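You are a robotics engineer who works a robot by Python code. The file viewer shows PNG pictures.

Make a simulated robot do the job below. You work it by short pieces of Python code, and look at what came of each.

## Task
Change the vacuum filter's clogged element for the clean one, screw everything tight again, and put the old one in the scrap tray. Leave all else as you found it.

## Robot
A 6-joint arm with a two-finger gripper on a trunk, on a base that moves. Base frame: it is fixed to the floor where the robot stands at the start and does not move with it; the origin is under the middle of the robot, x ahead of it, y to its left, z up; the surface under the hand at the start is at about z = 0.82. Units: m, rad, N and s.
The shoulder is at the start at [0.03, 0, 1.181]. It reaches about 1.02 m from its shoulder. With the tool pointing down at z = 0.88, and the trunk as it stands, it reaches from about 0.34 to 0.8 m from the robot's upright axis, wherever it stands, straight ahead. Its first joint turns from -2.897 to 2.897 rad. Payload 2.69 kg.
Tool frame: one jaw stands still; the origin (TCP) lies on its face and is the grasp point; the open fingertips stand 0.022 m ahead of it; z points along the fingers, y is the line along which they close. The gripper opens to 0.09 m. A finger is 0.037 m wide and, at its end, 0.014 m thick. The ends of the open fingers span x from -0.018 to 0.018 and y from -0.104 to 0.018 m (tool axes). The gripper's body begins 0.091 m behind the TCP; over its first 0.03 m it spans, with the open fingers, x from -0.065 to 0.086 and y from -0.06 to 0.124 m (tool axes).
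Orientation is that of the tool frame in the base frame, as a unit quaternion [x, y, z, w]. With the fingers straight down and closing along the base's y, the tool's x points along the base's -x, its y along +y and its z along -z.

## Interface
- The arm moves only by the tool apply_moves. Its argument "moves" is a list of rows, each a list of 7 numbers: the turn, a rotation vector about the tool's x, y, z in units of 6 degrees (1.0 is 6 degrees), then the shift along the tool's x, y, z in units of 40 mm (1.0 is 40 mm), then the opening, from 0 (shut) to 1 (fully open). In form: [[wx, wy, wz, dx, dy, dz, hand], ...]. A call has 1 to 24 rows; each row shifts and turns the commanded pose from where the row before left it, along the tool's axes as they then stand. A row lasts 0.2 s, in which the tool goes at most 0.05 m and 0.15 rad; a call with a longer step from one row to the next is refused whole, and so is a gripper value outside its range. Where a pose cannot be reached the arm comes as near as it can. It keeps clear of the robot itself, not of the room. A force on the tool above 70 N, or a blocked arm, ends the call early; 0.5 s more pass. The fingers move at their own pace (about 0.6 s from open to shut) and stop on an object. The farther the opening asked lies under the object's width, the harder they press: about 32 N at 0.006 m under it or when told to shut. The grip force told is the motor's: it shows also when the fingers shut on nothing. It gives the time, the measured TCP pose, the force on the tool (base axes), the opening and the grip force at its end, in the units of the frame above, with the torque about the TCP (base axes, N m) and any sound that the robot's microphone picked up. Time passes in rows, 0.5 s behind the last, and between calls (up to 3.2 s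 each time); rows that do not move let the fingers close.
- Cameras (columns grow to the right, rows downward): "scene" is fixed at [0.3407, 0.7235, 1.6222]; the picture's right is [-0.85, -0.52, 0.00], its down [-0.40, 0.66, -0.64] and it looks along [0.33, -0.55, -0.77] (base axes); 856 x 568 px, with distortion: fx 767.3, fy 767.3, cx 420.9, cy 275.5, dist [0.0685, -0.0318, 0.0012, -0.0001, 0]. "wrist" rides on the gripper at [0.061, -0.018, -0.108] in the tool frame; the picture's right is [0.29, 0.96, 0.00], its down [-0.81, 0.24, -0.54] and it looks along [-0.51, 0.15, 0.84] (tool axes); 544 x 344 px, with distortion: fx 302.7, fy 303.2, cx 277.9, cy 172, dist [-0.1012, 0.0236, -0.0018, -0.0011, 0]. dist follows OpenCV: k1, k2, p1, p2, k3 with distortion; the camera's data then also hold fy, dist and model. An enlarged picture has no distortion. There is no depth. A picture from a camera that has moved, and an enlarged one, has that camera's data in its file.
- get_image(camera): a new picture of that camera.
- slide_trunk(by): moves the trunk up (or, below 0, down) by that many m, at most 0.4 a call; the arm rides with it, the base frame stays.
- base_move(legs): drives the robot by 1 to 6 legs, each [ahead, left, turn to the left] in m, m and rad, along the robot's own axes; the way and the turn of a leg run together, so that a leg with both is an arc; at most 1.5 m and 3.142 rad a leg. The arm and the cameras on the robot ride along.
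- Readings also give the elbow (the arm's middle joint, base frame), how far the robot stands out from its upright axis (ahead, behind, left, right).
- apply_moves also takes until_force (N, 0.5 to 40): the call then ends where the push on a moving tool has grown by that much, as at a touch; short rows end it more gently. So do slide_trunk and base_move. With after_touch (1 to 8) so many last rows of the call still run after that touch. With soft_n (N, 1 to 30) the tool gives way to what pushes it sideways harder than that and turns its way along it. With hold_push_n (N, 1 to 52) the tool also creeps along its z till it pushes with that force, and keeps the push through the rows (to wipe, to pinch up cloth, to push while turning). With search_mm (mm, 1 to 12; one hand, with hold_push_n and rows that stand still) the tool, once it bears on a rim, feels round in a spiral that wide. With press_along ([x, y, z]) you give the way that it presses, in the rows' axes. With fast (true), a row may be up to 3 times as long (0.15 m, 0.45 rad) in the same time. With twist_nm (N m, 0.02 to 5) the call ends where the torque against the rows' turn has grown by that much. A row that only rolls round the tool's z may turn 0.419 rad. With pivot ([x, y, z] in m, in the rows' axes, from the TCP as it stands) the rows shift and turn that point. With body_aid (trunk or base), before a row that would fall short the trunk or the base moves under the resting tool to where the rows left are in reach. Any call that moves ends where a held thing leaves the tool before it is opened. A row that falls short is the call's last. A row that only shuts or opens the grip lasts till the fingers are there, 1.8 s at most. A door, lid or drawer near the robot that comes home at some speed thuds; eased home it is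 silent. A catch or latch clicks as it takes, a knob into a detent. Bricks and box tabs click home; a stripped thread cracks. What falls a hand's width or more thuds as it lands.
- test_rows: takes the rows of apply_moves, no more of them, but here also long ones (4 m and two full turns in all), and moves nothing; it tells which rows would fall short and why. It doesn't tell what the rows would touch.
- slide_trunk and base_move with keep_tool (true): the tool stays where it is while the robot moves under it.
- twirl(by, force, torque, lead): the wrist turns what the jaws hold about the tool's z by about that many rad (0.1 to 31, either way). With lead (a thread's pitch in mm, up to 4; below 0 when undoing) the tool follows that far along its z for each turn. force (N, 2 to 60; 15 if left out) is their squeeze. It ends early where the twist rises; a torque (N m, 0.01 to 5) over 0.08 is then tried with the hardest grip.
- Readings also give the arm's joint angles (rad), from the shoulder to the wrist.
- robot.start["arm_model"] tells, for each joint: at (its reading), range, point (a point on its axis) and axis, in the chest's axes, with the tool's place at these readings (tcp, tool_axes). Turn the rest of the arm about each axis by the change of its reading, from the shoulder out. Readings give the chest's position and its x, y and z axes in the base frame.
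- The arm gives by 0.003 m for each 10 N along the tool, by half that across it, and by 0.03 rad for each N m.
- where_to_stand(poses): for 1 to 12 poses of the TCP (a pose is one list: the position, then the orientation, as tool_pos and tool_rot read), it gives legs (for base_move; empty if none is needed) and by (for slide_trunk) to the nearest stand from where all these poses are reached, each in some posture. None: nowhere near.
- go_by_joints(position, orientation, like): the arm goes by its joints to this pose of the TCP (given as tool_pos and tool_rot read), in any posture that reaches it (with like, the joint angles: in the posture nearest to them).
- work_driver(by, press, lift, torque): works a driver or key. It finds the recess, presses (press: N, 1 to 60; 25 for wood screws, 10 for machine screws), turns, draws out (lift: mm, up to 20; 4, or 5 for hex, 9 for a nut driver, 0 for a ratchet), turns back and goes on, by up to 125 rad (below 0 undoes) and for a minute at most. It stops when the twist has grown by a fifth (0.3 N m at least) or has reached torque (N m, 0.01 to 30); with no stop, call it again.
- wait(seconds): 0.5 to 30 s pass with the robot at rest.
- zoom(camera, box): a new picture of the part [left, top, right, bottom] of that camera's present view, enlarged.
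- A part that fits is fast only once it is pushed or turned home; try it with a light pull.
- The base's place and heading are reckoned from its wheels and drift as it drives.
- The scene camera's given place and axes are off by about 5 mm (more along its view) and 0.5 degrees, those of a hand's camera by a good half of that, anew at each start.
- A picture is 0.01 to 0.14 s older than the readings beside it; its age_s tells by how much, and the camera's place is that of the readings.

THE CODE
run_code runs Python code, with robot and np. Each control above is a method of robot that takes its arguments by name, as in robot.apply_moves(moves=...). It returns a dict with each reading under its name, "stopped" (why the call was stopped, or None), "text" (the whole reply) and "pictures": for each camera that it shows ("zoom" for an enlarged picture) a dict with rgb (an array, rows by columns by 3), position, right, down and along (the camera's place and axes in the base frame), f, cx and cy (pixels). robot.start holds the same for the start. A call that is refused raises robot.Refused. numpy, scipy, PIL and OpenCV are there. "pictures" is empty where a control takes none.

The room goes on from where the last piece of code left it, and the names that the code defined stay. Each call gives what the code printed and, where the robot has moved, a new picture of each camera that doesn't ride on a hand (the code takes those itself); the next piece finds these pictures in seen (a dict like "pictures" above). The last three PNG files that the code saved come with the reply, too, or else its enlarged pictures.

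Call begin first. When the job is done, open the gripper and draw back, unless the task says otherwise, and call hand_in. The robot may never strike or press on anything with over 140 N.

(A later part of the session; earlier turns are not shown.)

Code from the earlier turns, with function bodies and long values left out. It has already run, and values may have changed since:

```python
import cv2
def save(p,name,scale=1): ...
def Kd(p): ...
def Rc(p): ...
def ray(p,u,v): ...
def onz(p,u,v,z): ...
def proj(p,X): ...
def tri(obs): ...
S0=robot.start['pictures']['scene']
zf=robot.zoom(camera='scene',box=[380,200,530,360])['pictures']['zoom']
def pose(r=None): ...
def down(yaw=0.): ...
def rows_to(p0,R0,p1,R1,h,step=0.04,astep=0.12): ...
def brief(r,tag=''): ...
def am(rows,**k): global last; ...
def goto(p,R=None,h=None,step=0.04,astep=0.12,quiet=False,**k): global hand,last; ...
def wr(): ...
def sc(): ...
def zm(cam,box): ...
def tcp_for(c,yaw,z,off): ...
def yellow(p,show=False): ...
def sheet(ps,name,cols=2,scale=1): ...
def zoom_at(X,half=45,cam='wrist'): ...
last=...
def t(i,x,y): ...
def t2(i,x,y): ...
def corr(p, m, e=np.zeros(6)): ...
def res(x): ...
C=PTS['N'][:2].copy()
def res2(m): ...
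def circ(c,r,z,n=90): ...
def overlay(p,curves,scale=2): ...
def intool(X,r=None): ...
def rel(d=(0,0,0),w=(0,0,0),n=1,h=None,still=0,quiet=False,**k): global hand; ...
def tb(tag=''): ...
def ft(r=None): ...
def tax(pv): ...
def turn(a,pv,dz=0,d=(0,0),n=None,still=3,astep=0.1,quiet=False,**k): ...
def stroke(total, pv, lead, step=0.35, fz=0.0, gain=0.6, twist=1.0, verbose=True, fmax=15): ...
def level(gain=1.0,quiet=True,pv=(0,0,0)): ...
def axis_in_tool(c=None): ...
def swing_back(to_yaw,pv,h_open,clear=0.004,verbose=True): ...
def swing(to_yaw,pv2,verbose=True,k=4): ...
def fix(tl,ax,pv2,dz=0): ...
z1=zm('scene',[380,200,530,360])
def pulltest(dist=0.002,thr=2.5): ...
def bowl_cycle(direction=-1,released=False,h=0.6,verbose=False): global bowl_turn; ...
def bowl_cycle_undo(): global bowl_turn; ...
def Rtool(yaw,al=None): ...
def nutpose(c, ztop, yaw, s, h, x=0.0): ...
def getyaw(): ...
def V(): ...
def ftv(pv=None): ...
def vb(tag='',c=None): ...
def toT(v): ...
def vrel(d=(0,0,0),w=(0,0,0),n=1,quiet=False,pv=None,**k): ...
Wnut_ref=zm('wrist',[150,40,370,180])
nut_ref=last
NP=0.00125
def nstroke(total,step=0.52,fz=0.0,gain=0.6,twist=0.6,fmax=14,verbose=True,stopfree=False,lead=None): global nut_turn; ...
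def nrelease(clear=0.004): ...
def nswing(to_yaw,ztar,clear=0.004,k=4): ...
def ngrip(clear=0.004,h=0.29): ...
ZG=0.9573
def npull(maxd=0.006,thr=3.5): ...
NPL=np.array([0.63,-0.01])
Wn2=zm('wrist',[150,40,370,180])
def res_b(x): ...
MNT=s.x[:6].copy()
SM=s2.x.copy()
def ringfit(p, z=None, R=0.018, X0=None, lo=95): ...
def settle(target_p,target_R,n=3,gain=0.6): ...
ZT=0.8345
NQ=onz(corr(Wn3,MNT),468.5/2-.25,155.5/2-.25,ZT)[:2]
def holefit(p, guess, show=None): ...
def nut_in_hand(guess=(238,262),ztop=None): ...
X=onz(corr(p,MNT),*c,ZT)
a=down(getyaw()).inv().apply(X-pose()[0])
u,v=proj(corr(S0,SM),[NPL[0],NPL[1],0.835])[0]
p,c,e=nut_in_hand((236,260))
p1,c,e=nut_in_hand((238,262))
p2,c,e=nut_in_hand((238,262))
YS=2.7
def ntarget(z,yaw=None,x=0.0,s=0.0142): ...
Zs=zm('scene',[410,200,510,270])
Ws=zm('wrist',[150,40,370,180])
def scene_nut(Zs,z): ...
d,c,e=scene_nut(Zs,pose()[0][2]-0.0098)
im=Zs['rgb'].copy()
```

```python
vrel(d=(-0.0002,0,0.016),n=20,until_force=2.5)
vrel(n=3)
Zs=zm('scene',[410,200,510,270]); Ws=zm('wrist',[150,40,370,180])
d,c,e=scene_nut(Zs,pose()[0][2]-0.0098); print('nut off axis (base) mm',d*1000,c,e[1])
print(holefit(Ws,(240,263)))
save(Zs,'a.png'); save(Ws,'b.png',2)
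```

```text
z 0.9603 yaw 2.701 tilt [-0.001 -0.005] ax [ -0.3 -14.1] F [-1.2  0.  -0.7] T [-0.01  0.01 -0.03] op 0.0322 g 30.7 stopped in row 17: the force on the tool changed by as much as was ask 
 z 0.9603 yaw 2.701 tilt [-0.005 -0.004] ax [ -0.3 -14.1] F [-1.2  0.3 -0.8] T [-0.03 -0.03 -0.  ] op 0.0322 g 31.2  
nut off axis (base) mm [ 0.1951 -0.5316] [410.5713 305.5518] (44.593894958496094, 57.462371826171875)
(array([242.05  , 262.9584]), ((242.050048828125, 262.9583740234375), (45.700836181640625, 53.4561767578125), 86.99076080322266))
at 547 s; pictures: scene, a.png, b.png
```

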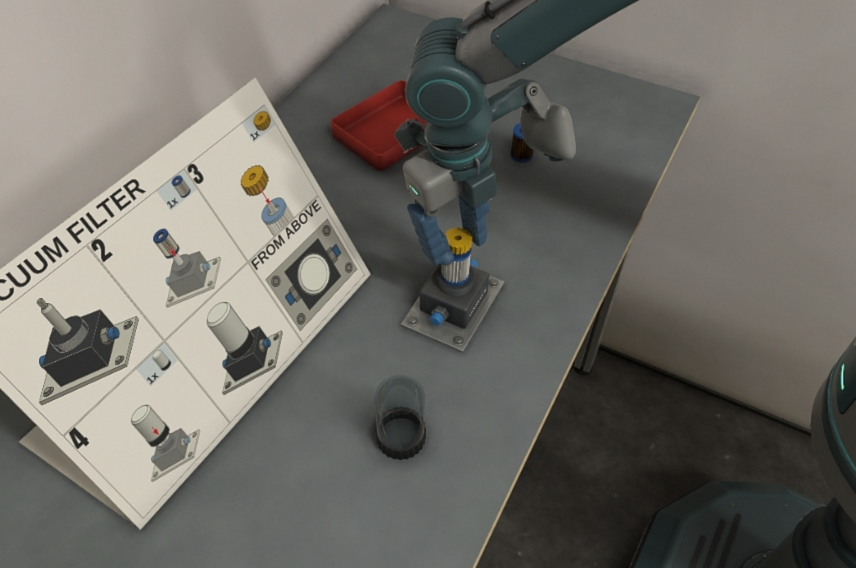

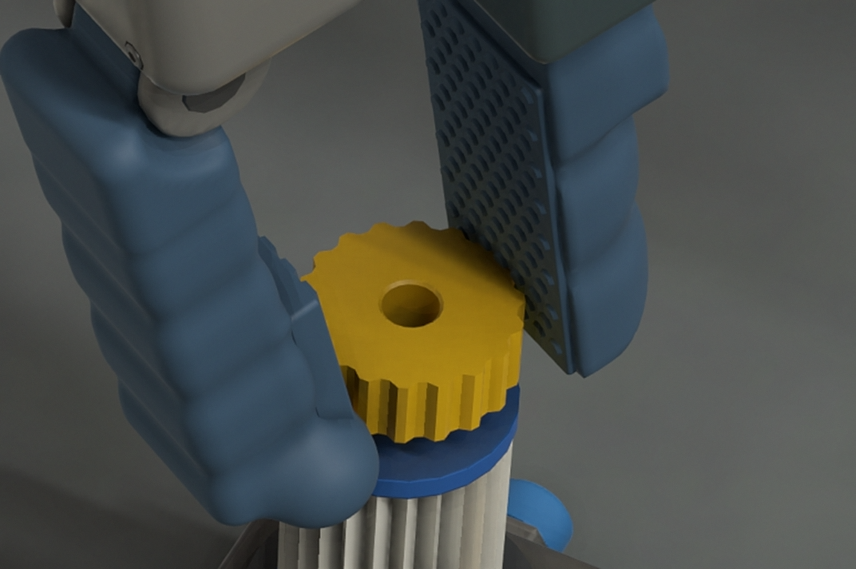

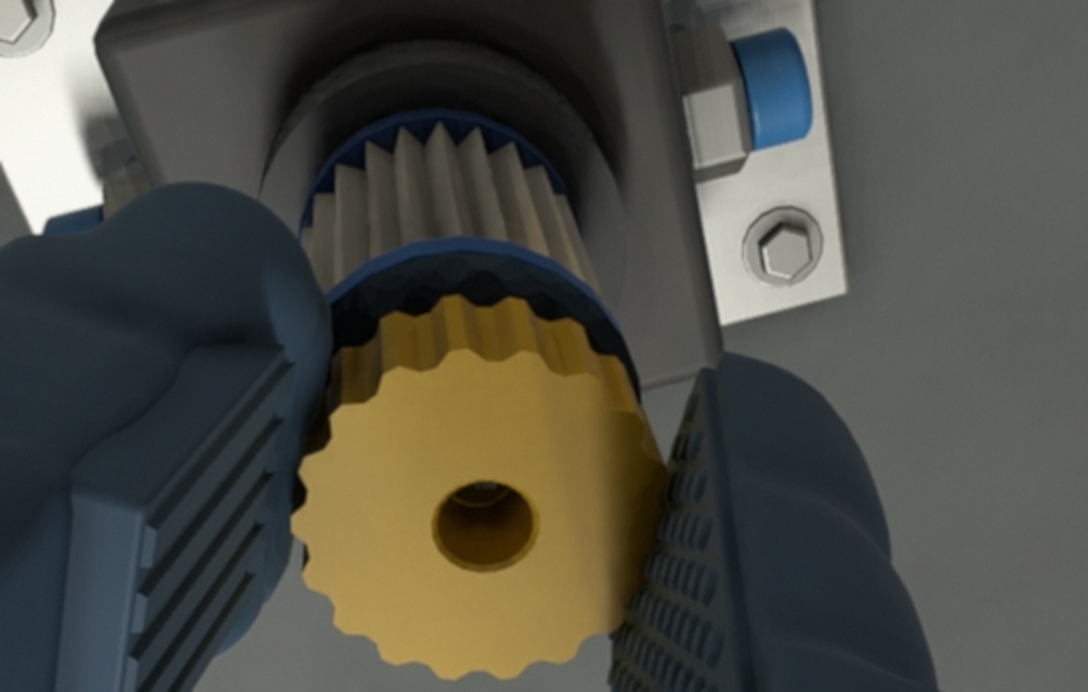

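```python
nut_turn=3.0*2*np.pi
PVN=toT([0,-0.0143,0.0155]); SN=0.0145
vrel(d=(0,0,0.001),still=3)
st=nstroke(2.6,step=0.44,fz=-3.0,twist=0.25); print(st)
Ws=zm('wrist',[150,40,370,180]); print(holefit(Ws,(240,263)))
if st=='ok': nfree=npull(maxd=0.007)
save(Ws,'b.png',2)
```

```text
z 0.9603 yaw 2.701 tilt [-0.005 -0.004] ax [ -0.3 -14.1] F [-1.3  0.2 -1. ] T [-0.04 -0.02 -0.02] op 0.0322 g 31.1  
   t2.93 z 0.9593 yaw 2.267 tilt [ 0.001 -0.003] ax [  0.2 -14.1] F [-0.3 -0.6 -3.9] T [-0.06 -0.05 -0.04] op 0.0322 g 30.4  
   t2.86 z 0.9590 yaw 1.830 tilt [-0.001 -0.001] ax [  1.  -14.5] F [-1.2 -2.6 -3.7] T [-0.07 -0.04 -0.01] op 0.0322 g 30.4  
   t2.79 z 0.9600 yaw 1.403 tilt [-0.004 -0.   ] ax [  0.4 -13.8] F [-2.2 -0.8 -4.1] T [-0.07  0.02 -0.04] op 0.0322 g 30.3  
   t2.72 z 0.9606 yaw 0.964 tilt [0.    0.001] ax [  0.6 -14.2] F [-2.6 -0.6 -2.7] T [-0.02 -0.01 -0.02] op 0.0322 g 30.6  
   t2.66 z 0.9595 yaw 0.538 tilt [0.003 0.002] ax [  0.7 -13.8] F [-3.2 -0.8 -1. ] T [-0.   -0.05  0.03] op 0.0322 g 30.1  
   t2.59 z 0.9598 yaw 0.107 tilt [-0.005 -0.005] ax [  1.4 -13.5] F [-0.1  0.3 -3.9] T [-0.04 -0.06 -0.04] op 0.0322 g 29.9  
ok
(array([242.4939, 260.1618]), ((242.4938507080078, 260.1618347167969), (43.08299255371094, 49.95830154418945), 85.00184631347656))
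  held: 4.7 N after 3 mm, rose 0.0
at 560 s; pictures: scene, b.png
```

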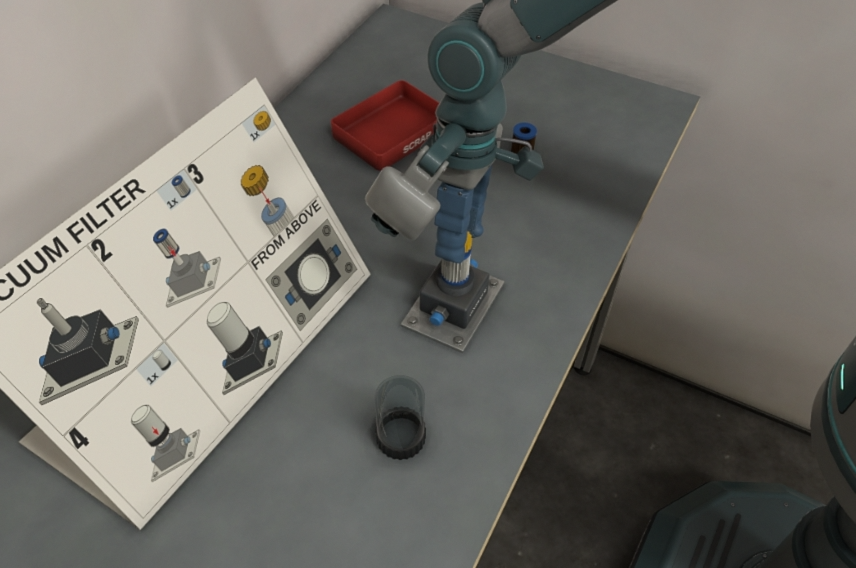

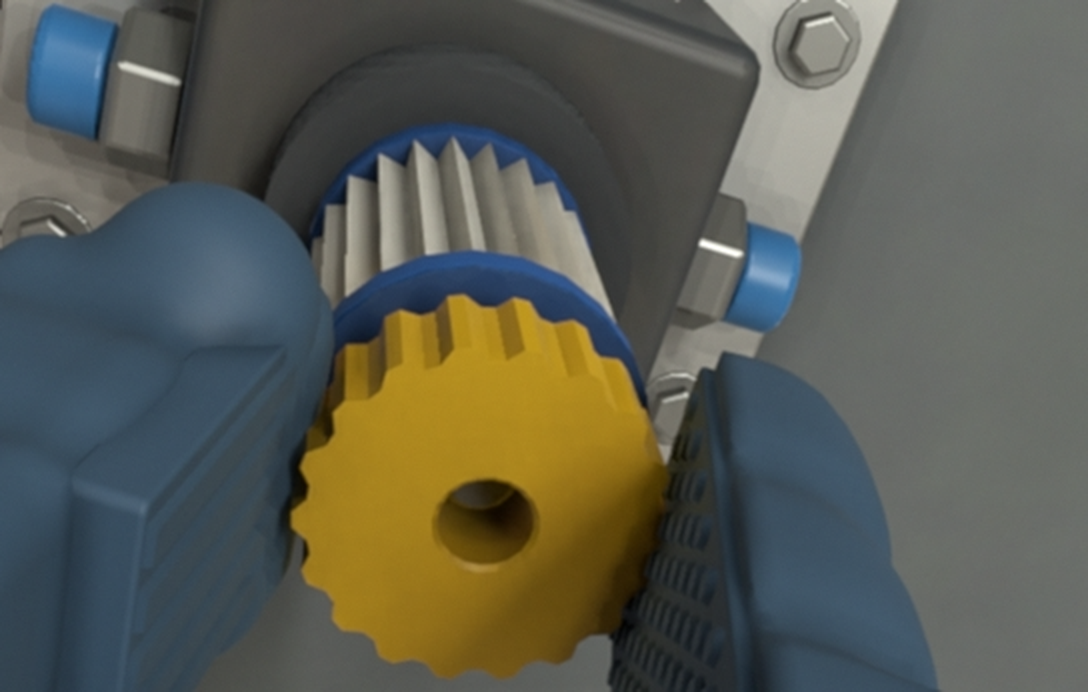

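```python
ims=[]
for i in range(5):
    nrelease(); nswing(2.7,ZG+nut_turn/2/np.pi*NP); ngrip()
    if not 0.031<last['opening']<0.035: break
    Zs=zm('scene',[410,200,510,270]); c,e=holefit(Zs,(410,322-nut_turn/2/np.pi*5.9)); print('  scene hole',c,'-> up %.2f mm, expected %.2f'%((323-c[1])/4.7,nut_turn/2/np.pi*1.25))
    st=nstroke(2.6,step=0.65,fz=-1.0,twist=0.2)
    if st!='ok': break
save(zm('wrist',[150,40,370,180]),'b.png',2)
```

```text
fix tilt [-0.0031  0.0013] xy [ 0.6 -0.1] z 0.7
 z 0.9602 yaw 2.695 tilt [ 0.004 -0.002] ax [  0.6 -13.7] F [-0.   1.1 -1.1] T [-0.01 -0.02 -0.03] op 0.0319 g 30.3  
  scene hole [410.1528 307.9262] -> up 3.21 mm, expected 3.23
   t2.48 z 0.9597 yaw 2.042 tilt [ 0.002 -0.004] ax [  0.8 -14.7] F [-0.  -2.2 -1. ] T [ 0.01 -0.02 -0.03] op 0.0319 g 30.3  
   t2.38 z 0.9597 yaw 1.394 tilt [-0.001 -0.004] ax [  2. -14.] F [-1.7 -1.7 -1.2] T [-0.05 -0.05 -0.03] op 0.0319 g 30.3  
   t2.28 z 0.9590 yaw 0.750 tilt [ 0.    -0.002] ax [  0.7 -14.8] F [-2.8 -1.4 -0.9] T [-0.04  0.01 -0.04] op 0.0319 g 29.9  
   t2.17 z 0.9600 yaw 0.098 tilt [ 0.002 -0.007] ax [  0.6 -15. ] F [-4.5 -0.9 -0.1] T [ 0.04 -0.01  0.  ] op 0.0319 g 29.6  
  fix tilt [ 0.002  -0.0009] xy [0.  0.3] z -0.4
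 z 0.9603 yaw 2.703 tilt [-0.003 -0.006] ax [  0.  -14.9] F [-0.7 -1.9 -1.2] T [-0.05  0.   -0.04] op 0.0321 g 30.1  
  scene hole [410.0206 310.1319] -> up 2.74 mm, expected 2.72
   t2.07 z 0.9594 yaw 2.046 tilt [0.002 0.001] ax [ -0.  -14.4] F [-3.7 -1.4 -1.7] T [0.04 0.06 0.01] op 0.0321 g 29.4  
   t1.97 z 0.9595 yaw 1.399 tilt [0.006 0.   ] ax [  1.5 -14.3] F [-4.7 -0.4 -1.2] T [ 0.06  0.03 -0.  ] op 0.0321 g 29.7  
   t1.86 z 0.9596 yaw 0.745 tilt [ 0.004 -0.007] ax [  1.4 -14.1] F [-2.2 -2.8 -0.8] T [ 0.01  0.01 -0.01] op 0.0321 g 29.3  
   t1.76 z 0.9591 yaw 0.096 tilt [ 0.002 -0.007] ax [  1.4 -14.5] F [-4.5 -1.5  0. ] T [-0.01  0.07 -0.05] op 0.0321 g 29.6  
  fix tilt [-0.0023 -0.0018] xy [-0.   0.7] z 0.7
 z 0.9610 yaw 2.706 tilt [-0.002 -0.   ] ax [ -0.4 -13.8] F [-0.1 -3.1 -0.1] T [-0.04  0.02 -0.04] op 0.032 g 29.6  
  scene hole [409.8902 312.7645] -> up 2.18 mm, expected 2.20
   t1.66 z 0.9604 yaw 2.056 tilt [0.001 0.004] ax [  0.6 -14.6] F [-2.7 -1.9  0.1] T [-0.02  0.01 -0.05] op 0.0317 g 29.0  
   t1.55 z 0.9602 yaw 1.402 tilt [0.004 0.001] ax [  0.5 -14.1] F [-1.8 -1.3 -1.1] T [0.02 0.01 0.02] op 0.0317 g 28.8  
   t1.45 z 0.9604 yaw 0.752 tilt [ 0.002 -0.001] ax [  1.3 -13.5] F [-3.2 -1.1 -1.4] T [ 0.04 -0.03 -0.01] op 0.0317 g 29.6  
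   t1.35 z 0.9601 yaw 0.106 tilt [-0.002 -0.003] ax [  1.7 -14.2] F [-3.8 -0.3 -1. ] T [-0.04 -0.01  0.04] op 0.0317 g 28.9  
  fix tilt [-0.0012 -0.0002] xy [ 0.5 -0.1] z -0.8
 z 0.9592 yaw 2.699 tilt [ 0.002 -0.001] ax [  0.7 -14.2] F [ 1.9 -2.1 -0.9] T [-0.07 -0.01  0.01] op 0.0322 g 29.6  
  scene hole [409.7396 315.0271] -> up 1.70 mm, expected 1.68
   t1.24 z 0.9588 yaw 2.049 tilt [ 0.001 -0.005] ax [  1.1 -13. ] F [ 0.5 -3.2  0.1] T [-0.07 -0.03 -0.01] op 0.0322 g 30.3  
   t1.14 z 0.9585 yaw 1.396 tilt [0.005 0.001] ax [  0.9 -15.2] F [-3.3  0.  -1.4] T [ 0.07 -0.02 -0.01] op 0.0322 g 29.6  
   t1.04 z 0.9577 yaw 0.750 tilt [ 0.002 -0.006] ax [  0.9 -12.2] F [-0.5 -0.2 -0.8] T [0.02 0.   0.04] op 0.0322 g 28.4  
   t0.93 z 0.9570 yaw 0.094 tilt [-0.    -0.005] ax [  1.5 -14.6] F [-1.2 -0.9 -0.5] T [0.12 0.05 0.03] op 0.0322 g 29.6  
  fix tilt [0.0014 0.0002] xy [0.5 0.3] z 0.2
 z 0.9583 yaw 2.697 tilt [ 0.004 -0.002] ax [  0.3 -13.9] F [ 2.1 -1.8 -0.9] T [-0.04 -0.01 -0.01] op 0.0317 g 29.3  
  scene hole [409.5022 317.6004] -> up 1.15 mm, expected 1.16
   t0.83 z 0.9572 yaw 2.046 tilt [ 0.    -0.003] ax [  0.3 -14.3] F [-1.1 -3.  -0.2] T [0.07 0.05 0.03] op 0.0317 g 29.9  
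   t0.72 z 0.9587 yaw 1.399 tilt [ 0.    -0.005] ax [  0.5 -14.1] F [-3.4 -0.3  0.3] T [ 0.02  0.02 -0.01] op 0.0317 g 29.8  
   t0.62 z 0.9587 yaw 0.751 tilt [ 0.001 -0.004] ax [  1.3 -13.9] F [-0.4 -1.  -0.8] T [-0.06 -0.04 -0.02] op 0.0317 g 30.0  
   t0.52 z 0.9574 yaw 0.102 tilt [ 0.004 -0.003] ax [  0.3 -13.7] F [-0.6  0.1 -1.4] T [-0.   -0.05  0.02] op 0.0317 g 29.3
at 652 s; pictures: scene, b.png
```

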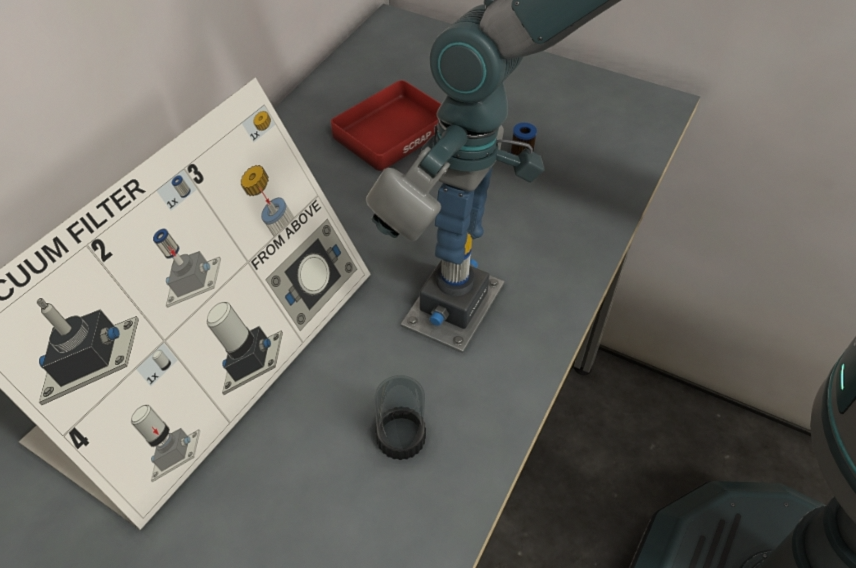

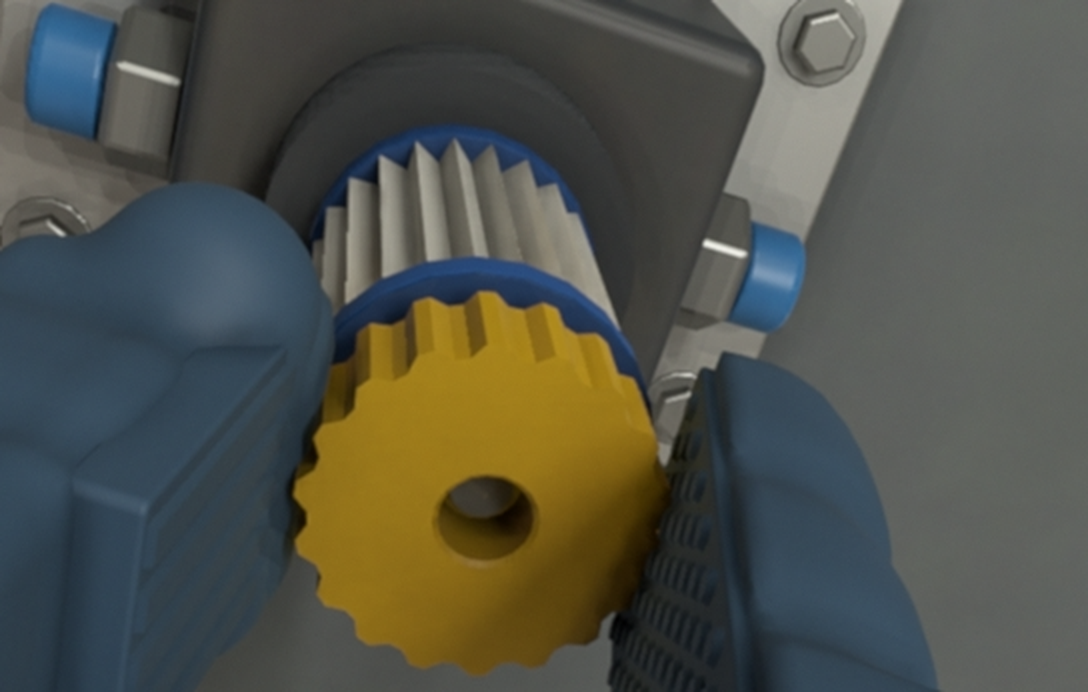

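```python
def avgT(f,pv,n=6):
    global last
    Ts=[]
    for i in range(n):
        last=robot.wait(seconds=0.5); Ts.append(f(pv))
    return np.mean(Ts,0)
nT=lambda pv: ftv(pv)[1]
nrelease(); nswing(2.7,ZG+nut_turn/2/np.pi*NP); ngrip()
st=nstroke(2.0,step=0.5,fz=-1.0,twist=0.2)
nrelease(); nswing(2.7,ZG+nut_turn/2/np.pi*NP); ngrip(h=0.2)
print('T0',avgT(nT,PVN).round(3))
ims=[]
for i in range(12):
    st=nstroke(0.14,step=0.15,fz=-1.0,twist=0.3,verbose=False)
    stp=last['stopped']; T=avgT(nT,PVN,5)
    print('left %.2f rad'%nut_turn,'T',T.round(3),'F',ftv()[0].round(1),last['opening'],stp)
    ims.append(zm('wrist',[190,70,310,180]))
    if stp or T[2]<-0.15: break
sheet([cv2.resize(i['rgb'],None,fx=.66,fy=.66) for i in ims],'a.png',4)
```

```text
fix tilt [ 0.0025 -0.0022] xy [0.2 0.5] z 0.2
 z 0.9577 yaw 2.701 tilt [-0.001  0.003] ax [  0.1 -13.3] F [-0.6 -2.5 -0. ] T [-0.02 -0.02 -0.02] op 0.0321 g 29.9  
   t0.44 z 0.9578 yaw 2.202 tilt [-0.     0.002] ax [  0.7 -14.3] F [-3.6  1.  -1. ] T [0.13 0.01 0.  ] op 0.0321 g 29.3  
   t0.36 z 0.9577 yaw 1.695 tilt [0.004 0.004] ax [ -0.2 -14.1] F [-0.8  0.2 -0.9] T [ 0.01 -0.02 -0.01] op 0.0321 g 29.4  
   t0.28 z 0.9574 yaw 1.196 tilt [ 0.001 -0.001] ax [  0.4 -13. ] F [-0.5 -0.9 -0.3] T [-0.03 -0.05  0.01] op 0.0321 g 29.1  
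   t0.20 z 0.9570 yaw 0.698 tilt [-0.001 -0.004] ax [  1.6 -13.8] F [ 0.2  0.6 -1.1] T [ 0.02 -0.05  0.02] op 0.0321 g 29.8  
  fix tilt [-0.0014  0.0026] xy [ 1.  -0.3] z 0.1
 z 0.9583 yaw 2.702 tilt [-0.006  0.   ] ax [  0.3 -14.5] F [-2.2  0.1 -1.2] T [-0.01  0.04  0.  ] op 0.0326 g 31.7  
T0 [0.02  0.02  0.011]
left 1.11 rad T [ 0.052  0.006 -0.025] F [-1.9 -1.9  0.3] 0.0326 None
left 0.97 rad T [-0.002  0.003 -0.03 ] F [ 0.7 -1.7 -1.7] 0.0326 None
left 0.83 rad T [ 0.081 -0.007 -0.032] F [ 0.1  2.  -0.2] 0.0326 None
left 0.69 rad T [ 0.015 -0.018 -0.053] F [-0.2 -2.6  0.3] 0.0326 None
left 0.55 rad T [-0.031 -0.026 -0.059] F [ 0.8 -2.7 -0.5] 0.0326 None
left 0.41 rad T [ 0.002  0.007 -0.063] F [-0.5 -2.2 -0.6] 0.0326 None
left 0.27 rad T [ 0.198  0.019 -0.048] F [-0.3 -2.4 -1.3] 0.0326 None
left 0.13 rad T [ 0.198 -0.004 -0.06 ] F [-0.8 -1.9 -1.5] 0.0326 None
left -0.01 rad T [-0.013  0.003 -0.068] F [-2.7 -2.8 -0.7] 0.0326 None
left -0.14 rad T [-0.021 -0.009 -0.07 ] F [-2.  -1.7 -1. ] 0.0326 None
left -0.29 rad T [ 0.014 -0.004 -0.071] F [-1.2 -2.3 -1. ] 0.0326 None
left -0.42 rad T [ 0.226  0.021 -0.085] F [-2.4 -1.1 -1.2] 0.0326 None
at 728 s; pictures: scene, a.png
```

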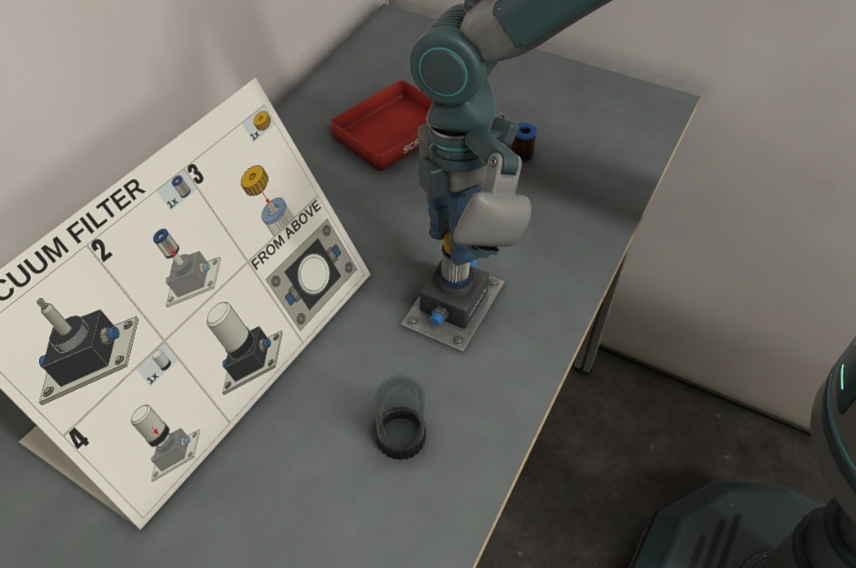

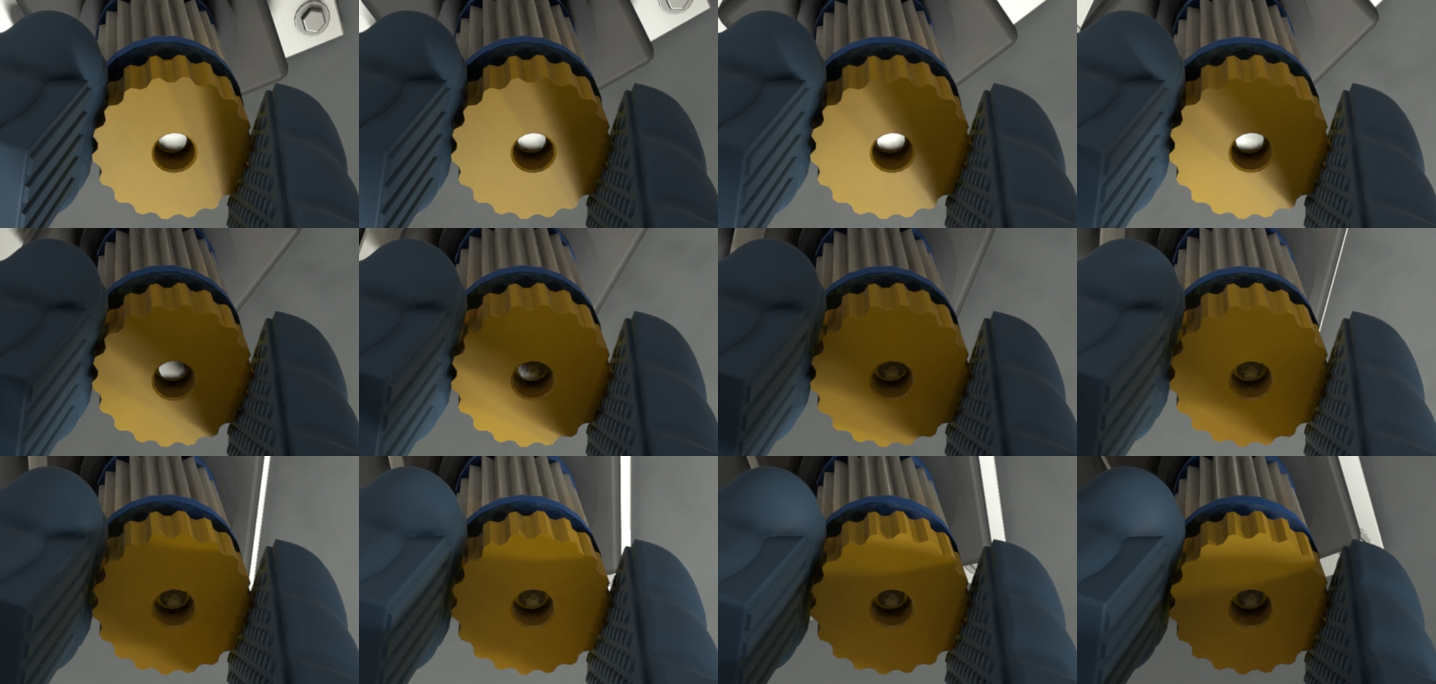

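```python
nrelease(); nswing(2.4,ZG+0.0005)
z3=zm('scene',[380,200,530,360])
for nm,p in [('start',zf),('now',z3)]:
    g=cv2.resize(p['rgb'][100:260,360:520],None,fx=2,fy=2,interpolation=cv2.INTER_CUBIC)
    c,e=holefit({'rgb':g},(156,82)); print(nm,c/2+[360,100],e[1])
save({'rgb':np.hstack([zf['rgb'][80:330,350:530],z3['rgb'][80:330,350:530]])},'a.png',4)
```

```text
fix tilt [-0.0025  0.0018] xy [1.3 1. ] z 1.1
start [437.8188 141.2607] (38.95465087890625, 51.508392333984375)
now [437.6404 141.3839] (38.76123046875, 49.73775100708008)
at 734 s; pictures: scene, a.png
```

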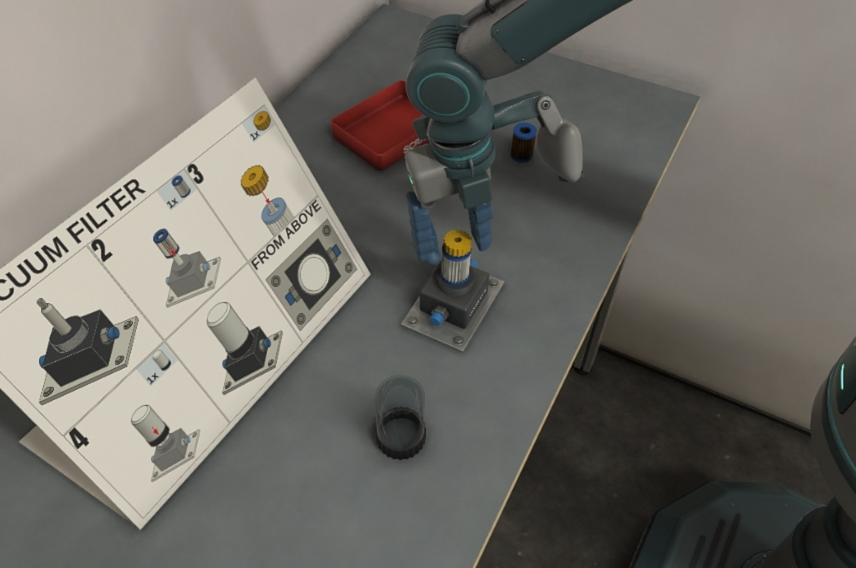

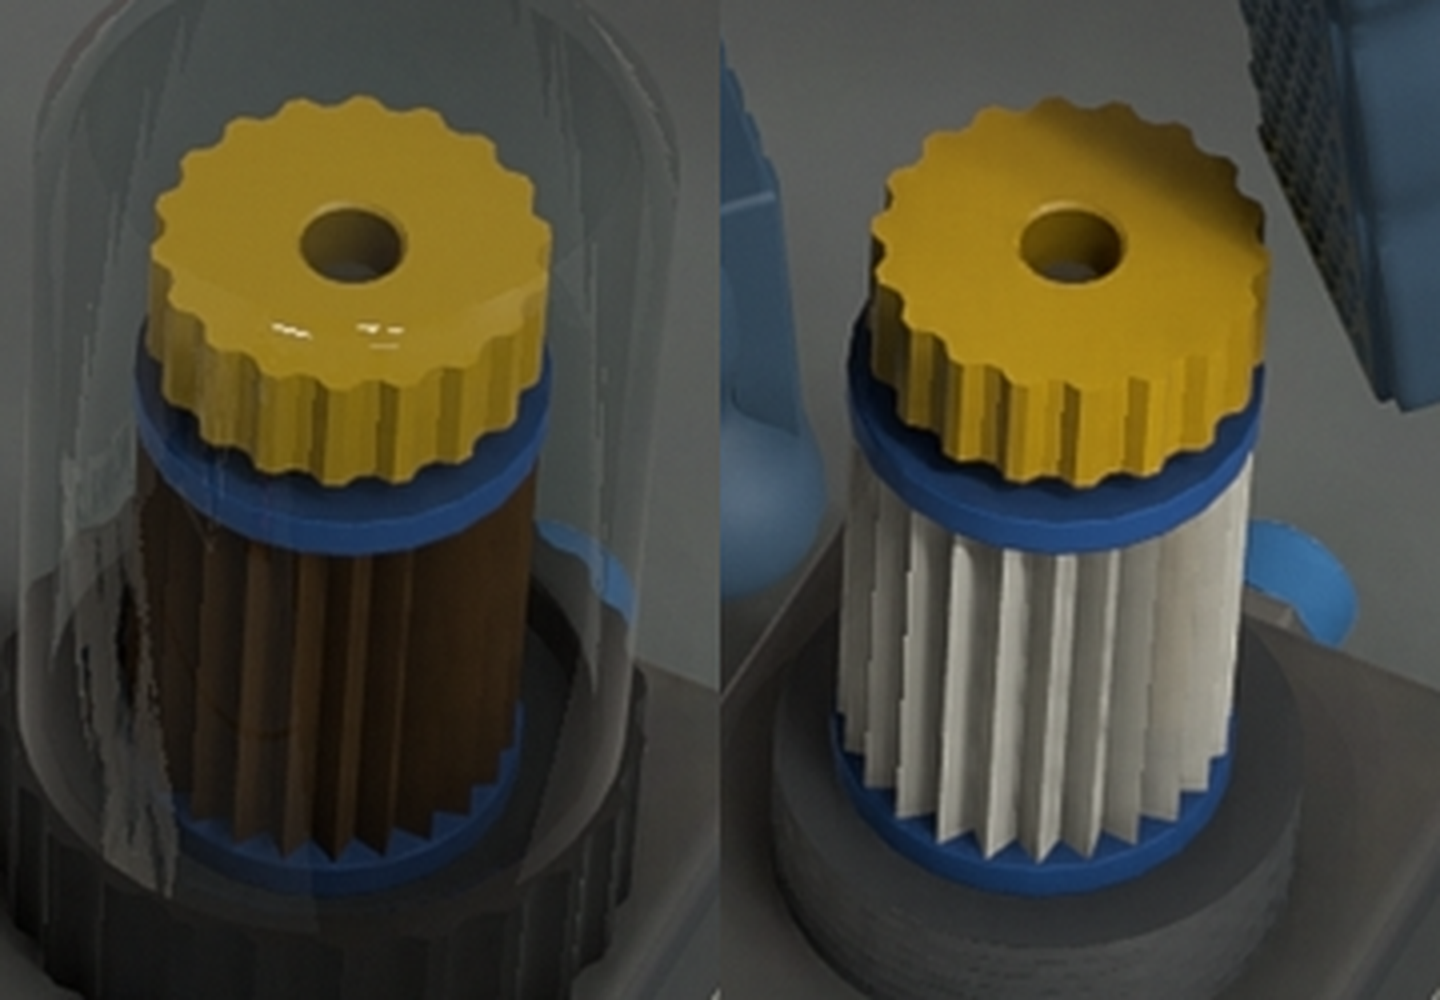

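```python
vrel(d=(0,0,-0.0005),quiet=True)
ngrip(h=0.2)
print('T0',avgT(nT,PVN).round(3))
ims=[zm('wrist',[190,50,310,180])]
for i in range(11):
    st=nstroke(0.10,step=0.15,fz=-0.5,twist=0.25,verbose=False)
    stp=last['stopped']; T=avgT(nT,PVN,5)
    print('left %.2f rad'%nut_turn,'T',T.round(3),'F',ftv()[0].round(1),last['opening'],stp)
    ims.append(zm('wrist',[190,50,310,180]))
    if stp or T[2]<-0.17: break
sheet([cv2.resize(i['rgb'],None,fx=.66,fy=.66) for i in ims],'a.png',4)
```

```text
z 0.9587 yaw 2.396 tilt [ 0.003 -0.001] ax [  0.7 -13.8] F [ 1.2 -3.   0.1] T [-0.12 -0.02  0.  ] op 0.0322 g 29.0  
T0 [-0.066  0.001  0.016]
left -0.52 rad T [-0.014  0.     0.03 ] F [-2.3 -2.4 -0.6] 0.0314 None
left -0.60 rad T [-0.016 -0.002  0.068] F [ 1.1 -2.3 -1. ] 0.0314 stopped in row 3: the torque grew by the amount asked; the commanded pose is now the measured one
at 747 s; pictures: scene, a.png
```

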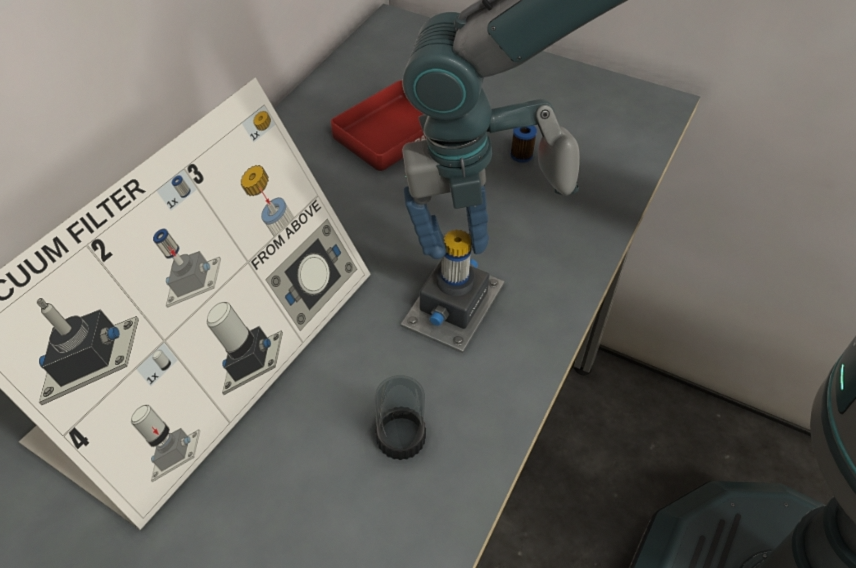

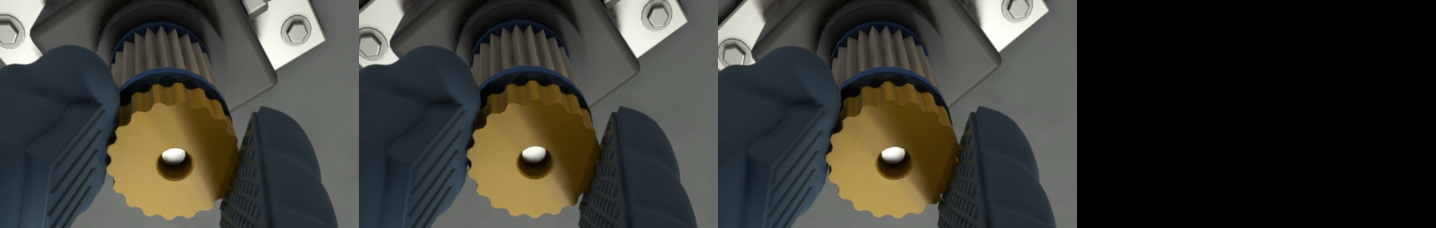

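```python
def ribphase(p,guess=None):
    # angle of the nut's ribs in the picture, from its outline on the camera-far side
    rgb=p['rgb'].astype(np.float32); yel=(rgb[...,0]+rgb[...,1])/2-rgb[...,2]; yel=yel/(rgb.sum(2)+30)
    q=corr(p,MNT); P,R=p['_pose']
    c,e=holefit(p,guess)
    X=onz(q,*c,P[2]-0.0103); yaw=p['_yaw']
    aa=np.linspace(np.radians(120),np.radians(240),240); rr=np.linspace(0.0145,0.0185,60); out=[]
    for a in aa:
        pts=X+down(yaw).apply(np.c_[rr*np.cos(a),rr*np.sin(a),0*rr]); uv=proj(q,pts).astype(np.float32)
        v=cv2.remap(yel,uv[None,:,0],uv[None,:,1],cv2.INTER_LINEAR)[0]; out.append((v>0.5*(v[:8].mean()+v[-5:].mean())).mean())
    out=np.array(out); out=out-np.polyval(np.polyfit(aa,out,3),aa)
    best=max(range(16,26),key=lambda n:abs((out*np.exp(1j*n*aa)).sum()))
    return best,np.angle((out*np.exp(1j*20*aa)).sum())/20,abs((out*np.exp(1j*20*aa)).mean())
print(last['text'])
sheet(ims,'a.png',2,1.5)
print([i['rgb'].shape for i in ims])
```

```text
clock: 747.2
tool_pos: [0.6133, 0.1505, 0.9582]
tool_rot: [0.895, -0.439, -0.032, 0.065]
contact_force: [3.3, -0.4, 1.3]
mean force: [2.46, 0.49, 0.98]
ft_torque: [0.01, -0.02, -0.05]
opening: 0.0314
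grasp_force: 26.7
joint angles: [-0.274, 0.838, 0.0, 1.48, -0.068, 0.956, -1.911]
elbow: [0.346, 0.0896, 1.4233]
trunk travel left (down, up): [-0.25, 0.29]
robot x, y, heading: [0.0019, -0.0009, -0.001]
stands out: [0.703, 0.27, 0.27, 0.27]
chest position: [0.0045, 0.0008, 1.1813]
chest axes: [[1.0, 0.0, -0.004], [0.0, 1.0, -0.0009], [0.004, 0.0009, 1.0]]
[(346, 544, 3), (346, 544, 3), (346, 544, 3)]
at 747 s; pictures: a.png
```

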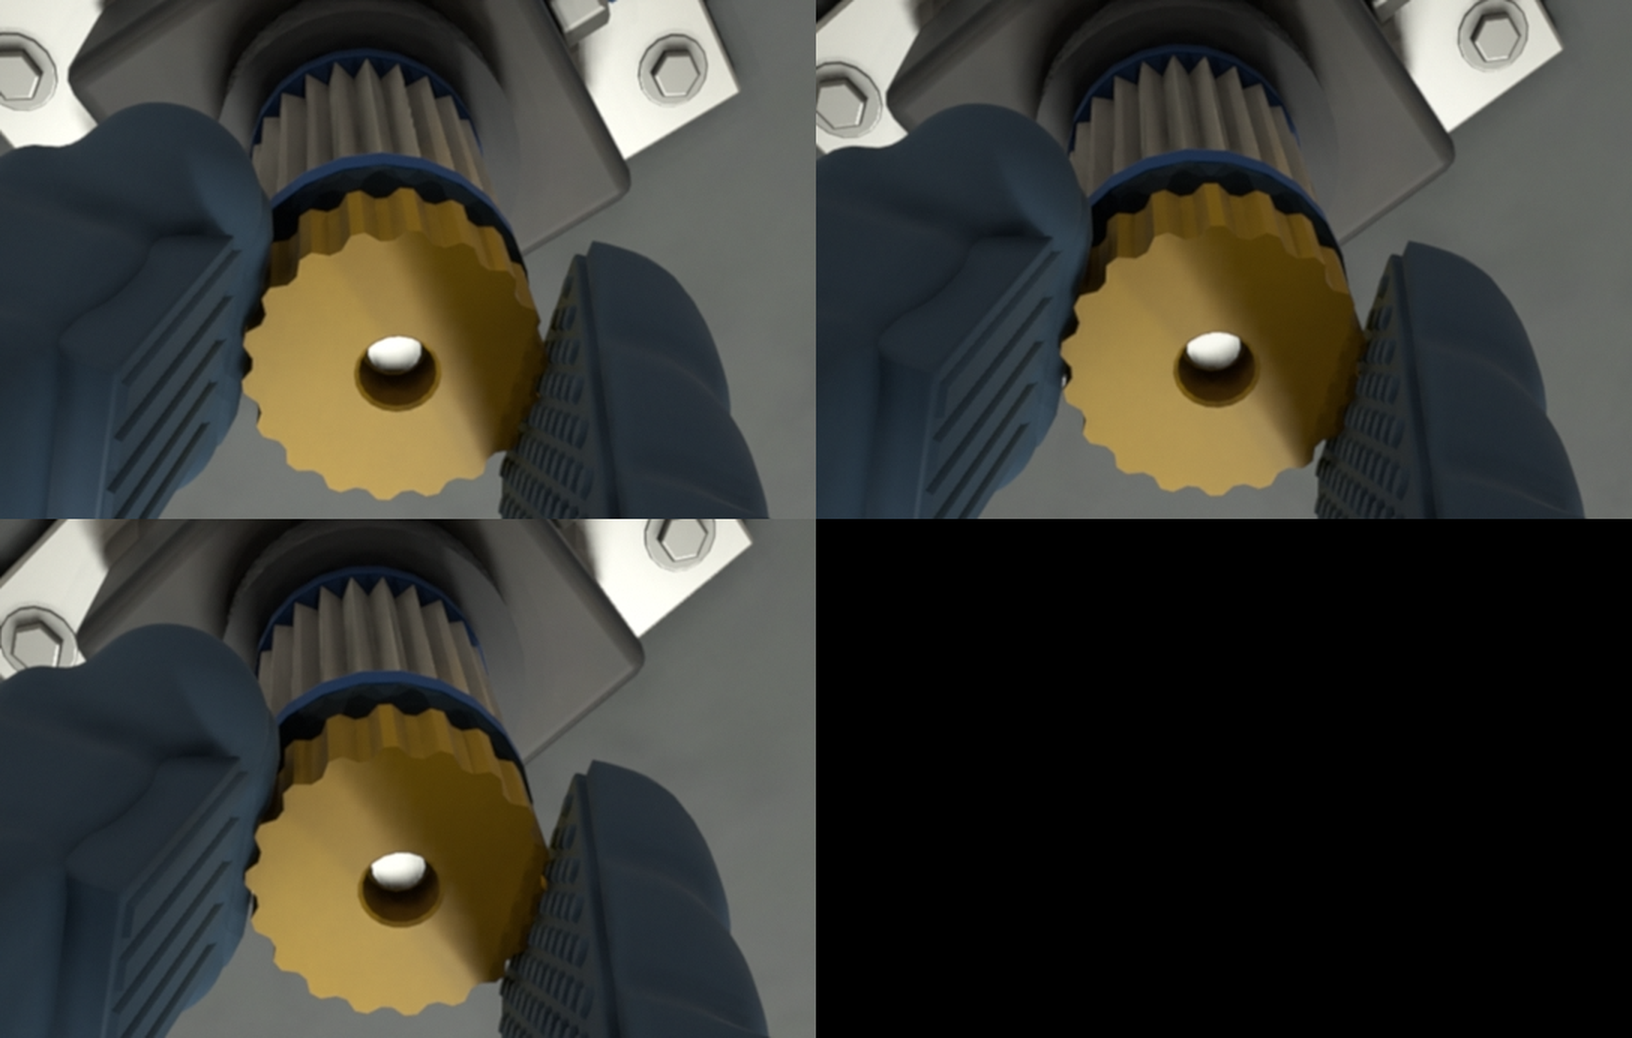

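```python
def ribs_scene(Z=None,N=None,dbg=False):
    Z=Z or zm('scene',[410,200,510,270]); q=corr(Z,SM)
    c,e=holefit(Z,(409,322)); X=onz(q,409.3,322.3,0.9475)
    rgb=cv2.GaussianBlur(Z['rgb'].astype(np.float32),(0,0),1); yel=((rgb[...,0]+rgb[...,1])/2-rgb[...,2])/(rgb.sum(2)+20)
    a0=np.arctan2(X[1]-0.7235,X[0]-0.3407)
    aa=a0+np.linspace(-0.95,0.95,190); rr=np.linspace(0.0145,0.0185,60); out=[]
    for a in aa:
        uv=proj(q,X+np.c_[rr*np.cos(a),rr*np.sin(a),0*rr]).astype(np.float32)
        v=cv2.remap(yel,uv[None,:,0],uv[None,:,1],cv2.INTER_LINEAR)[0]; out.append(np.clip((v-v[-5:].mean())/(v[:6].mean()-v[-5:].mean()),0,1).mean())
    out=np.array(out); out=(out-np.polyval(np.polyfit(aa-a0,out,3),aa-a0))*np.hanning(len(aa))
    if dbg: print({n:round(abs((out*np.exp(1j*n*aa)).mean()),4) for n in range(16,25)})
    N=N or 20
    return np.angle((out*np.exp(1j*N*(aa-a0))).sum())/N, c[1]
print(ribs_scene(dbg=True))
nrelease(); nswing(2.5,0.9566,k=3); print(ribs_scene(dbg=True))
ngrip(h=0.0); print(ribs_scene())
for i in range(6):
    y0=getyaw()
    vrel(w=(0,0,0.05),n=3,pv=PVN,twist_nm=0.3,quiet=True); stp=last['stopped']; T1=nT(PVN)[2]
    T=avgT(nT,PVN,3)
    print('hand %.3f'%(getyaw()-y0),'ribs',np.round(ribs_scene(),3),'T %.3f'%T1,T.round(3),'F',ftv()[0].round(1),last['opening'],last['grasp_force'],stp)
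    if stp: break
save(zm('scene',[410,200,510,270]),'a.png')
```

```text
{16: np.float64(0.0279), 17: np.float64(0.0355), 18: np.float64(0.0397), 19: np.float64(0.0394), 20: np.float64(0.0348), 21: np.float64(0.027), 22: np.float64(0.018), 23: np.float64(0.0099), 24: np.float64(0.0038)}
(np.float64(0.14026734419256148), np.float64(322.6351013183594))
  fix tilt [0.003  0.0057] xy [1.1 0.8] z -2.3
{16: np.float64(0.027), 17: np.float64(0.0342), 18: np.float64(0.0381), 19: np.float64(0.0375), 20: np.float64(0.0327), 21: np.float64(0.0249), 22: np.float64(0.0161), 23: np.float64(0.0082), 24: np.float64(0.0026)}
(np.float64(0.14179188141985027), np.float64(322.8761291503906))
 z 0.9570 yaw 2.499 tilt [ 0.004 -0.   ] ax [  1.  -14.6] F [ 1.6 -2.  -0.9] T [ 0.02 -0.02 -0.04] op 0.0326 g 30.8  
(np.float64(0.1419298085178204), np.float64(322.8428039550781))
hand -0.045 ribs [  0.127 322.931] T -0.298 [ 0.031 -0.042 -0.1  ] F [ 0.4 -2.7  0.4] 0.0326 30.7 None
hand -0.047 ribs [  0.116 322.727] T -0.142 [ 0.233 -0.014 -0.069] F [-2.1 -2.6  0.1] 0.0326 30.4 None
hand -0.050 ribs [  0.106 322.71 ] T -0.206 [ 0.108 -0.057 -0.09 ] F [ 0.4 -2.  -1.3] 0.0326 30.4 None
hand -0.057 ribs [  0.101 322.854] T -0.213 [ 0.133 -0.038 -0.077] F [-2.  -2.  -1.5] 0.032 29.5 None
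hand -0.050 ribs [  0.099 322.732] T -0.072 [ 0.104 -0.015 -0.043] F [ 0.9 -2.5 -0.8] 0.032 28.8 None
hand -0.043 ribs [  0.096 322.557] T -0.158 [ 0.035  0.001 -0.068] F [-0.5 -5.5 -0.7] 0.0314 28.8 None
at 769 s; pictures: scene, a.png
```

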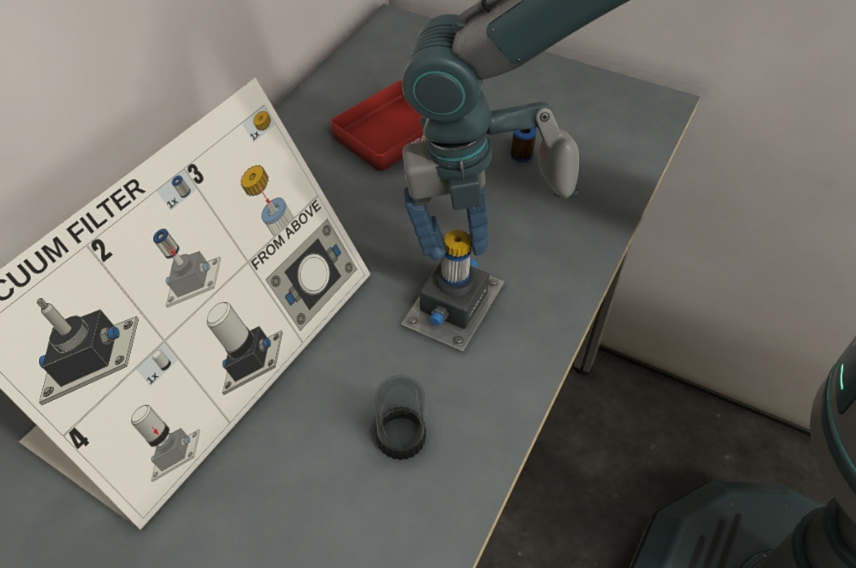

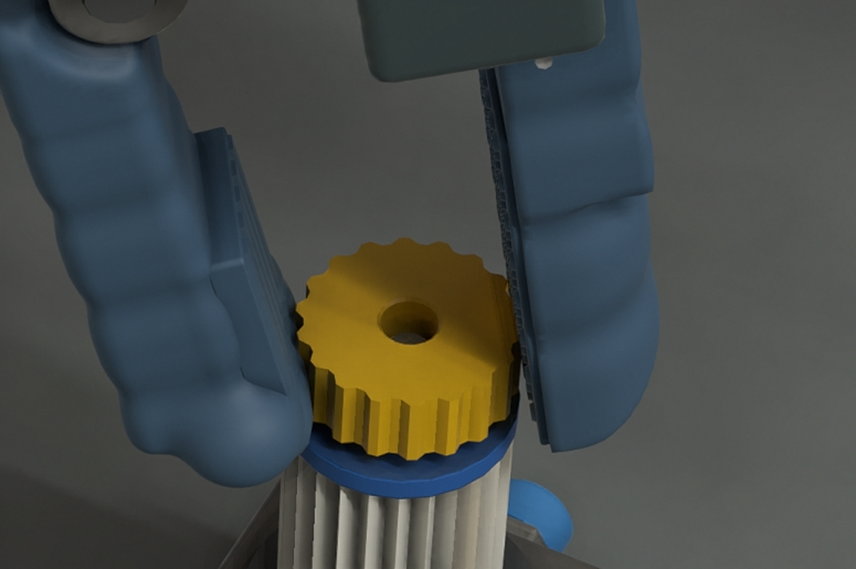

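```python
Wnow=zm('wrist',[150,40,370,180])
print(holefit(Wnut_ref,(240,262)),holefit(Wnow,(240,260)))
def crop(p,c,r=40,k=8):
    M=np.array([[k,0,-(c[0]-r)*k],[0,k,-(c[1]-r)*k]],float)
    return cv2.warpAffine(p['rgb'],M,(2*r*k,2*r*k),flags=cv2.INTER_CUBIC)
sheet([crop(Wnut_ref,holefit(Wnut_ref,(240,262))[0]),crop(Wnow,holefit(Wnow,(240,260))[0])],'a.png')
print(getyaw(),nut_ref['tool_pos'],last['tool_pos'])
def lower_edge(p):
    # the bore's near rim, a sharp dark-to-yellow edge
    g=p['rgb'][...,0].astype(float)[:,434:442].mean(1); d=np.gradient(g); k=145+np.argmax(d[145:158]); w=d[k-2:k+3]; return (w*np.arange(k-2,k+3)).sum()/w.sum()
z4=zm('scene',[380,200,530,360])
print([round(lower_edge(p),2) for p in (zf,z1,z3,z4)])
```

```text
(array([239.6198, 267.2774]), ((239.6198272705078, 267.2774353027344), (37.164302825927734, 46.967811584472656), 89.5910415649414)) (array([242.4243, 261.4665]), ((242.4242706298828, 261.4665222167969), (37.39495849609375, 47.64530944824219), 91.03036499023438))
2.2075604577553403 [0.613, 0.1511, 0.9578] [0.614, 0.1504, 0.9577]
[np.float64(150.23), np.float64(150.22), np.float64(150.32), np.float64(150.18)]
at 769 s; pictures: a.png
```

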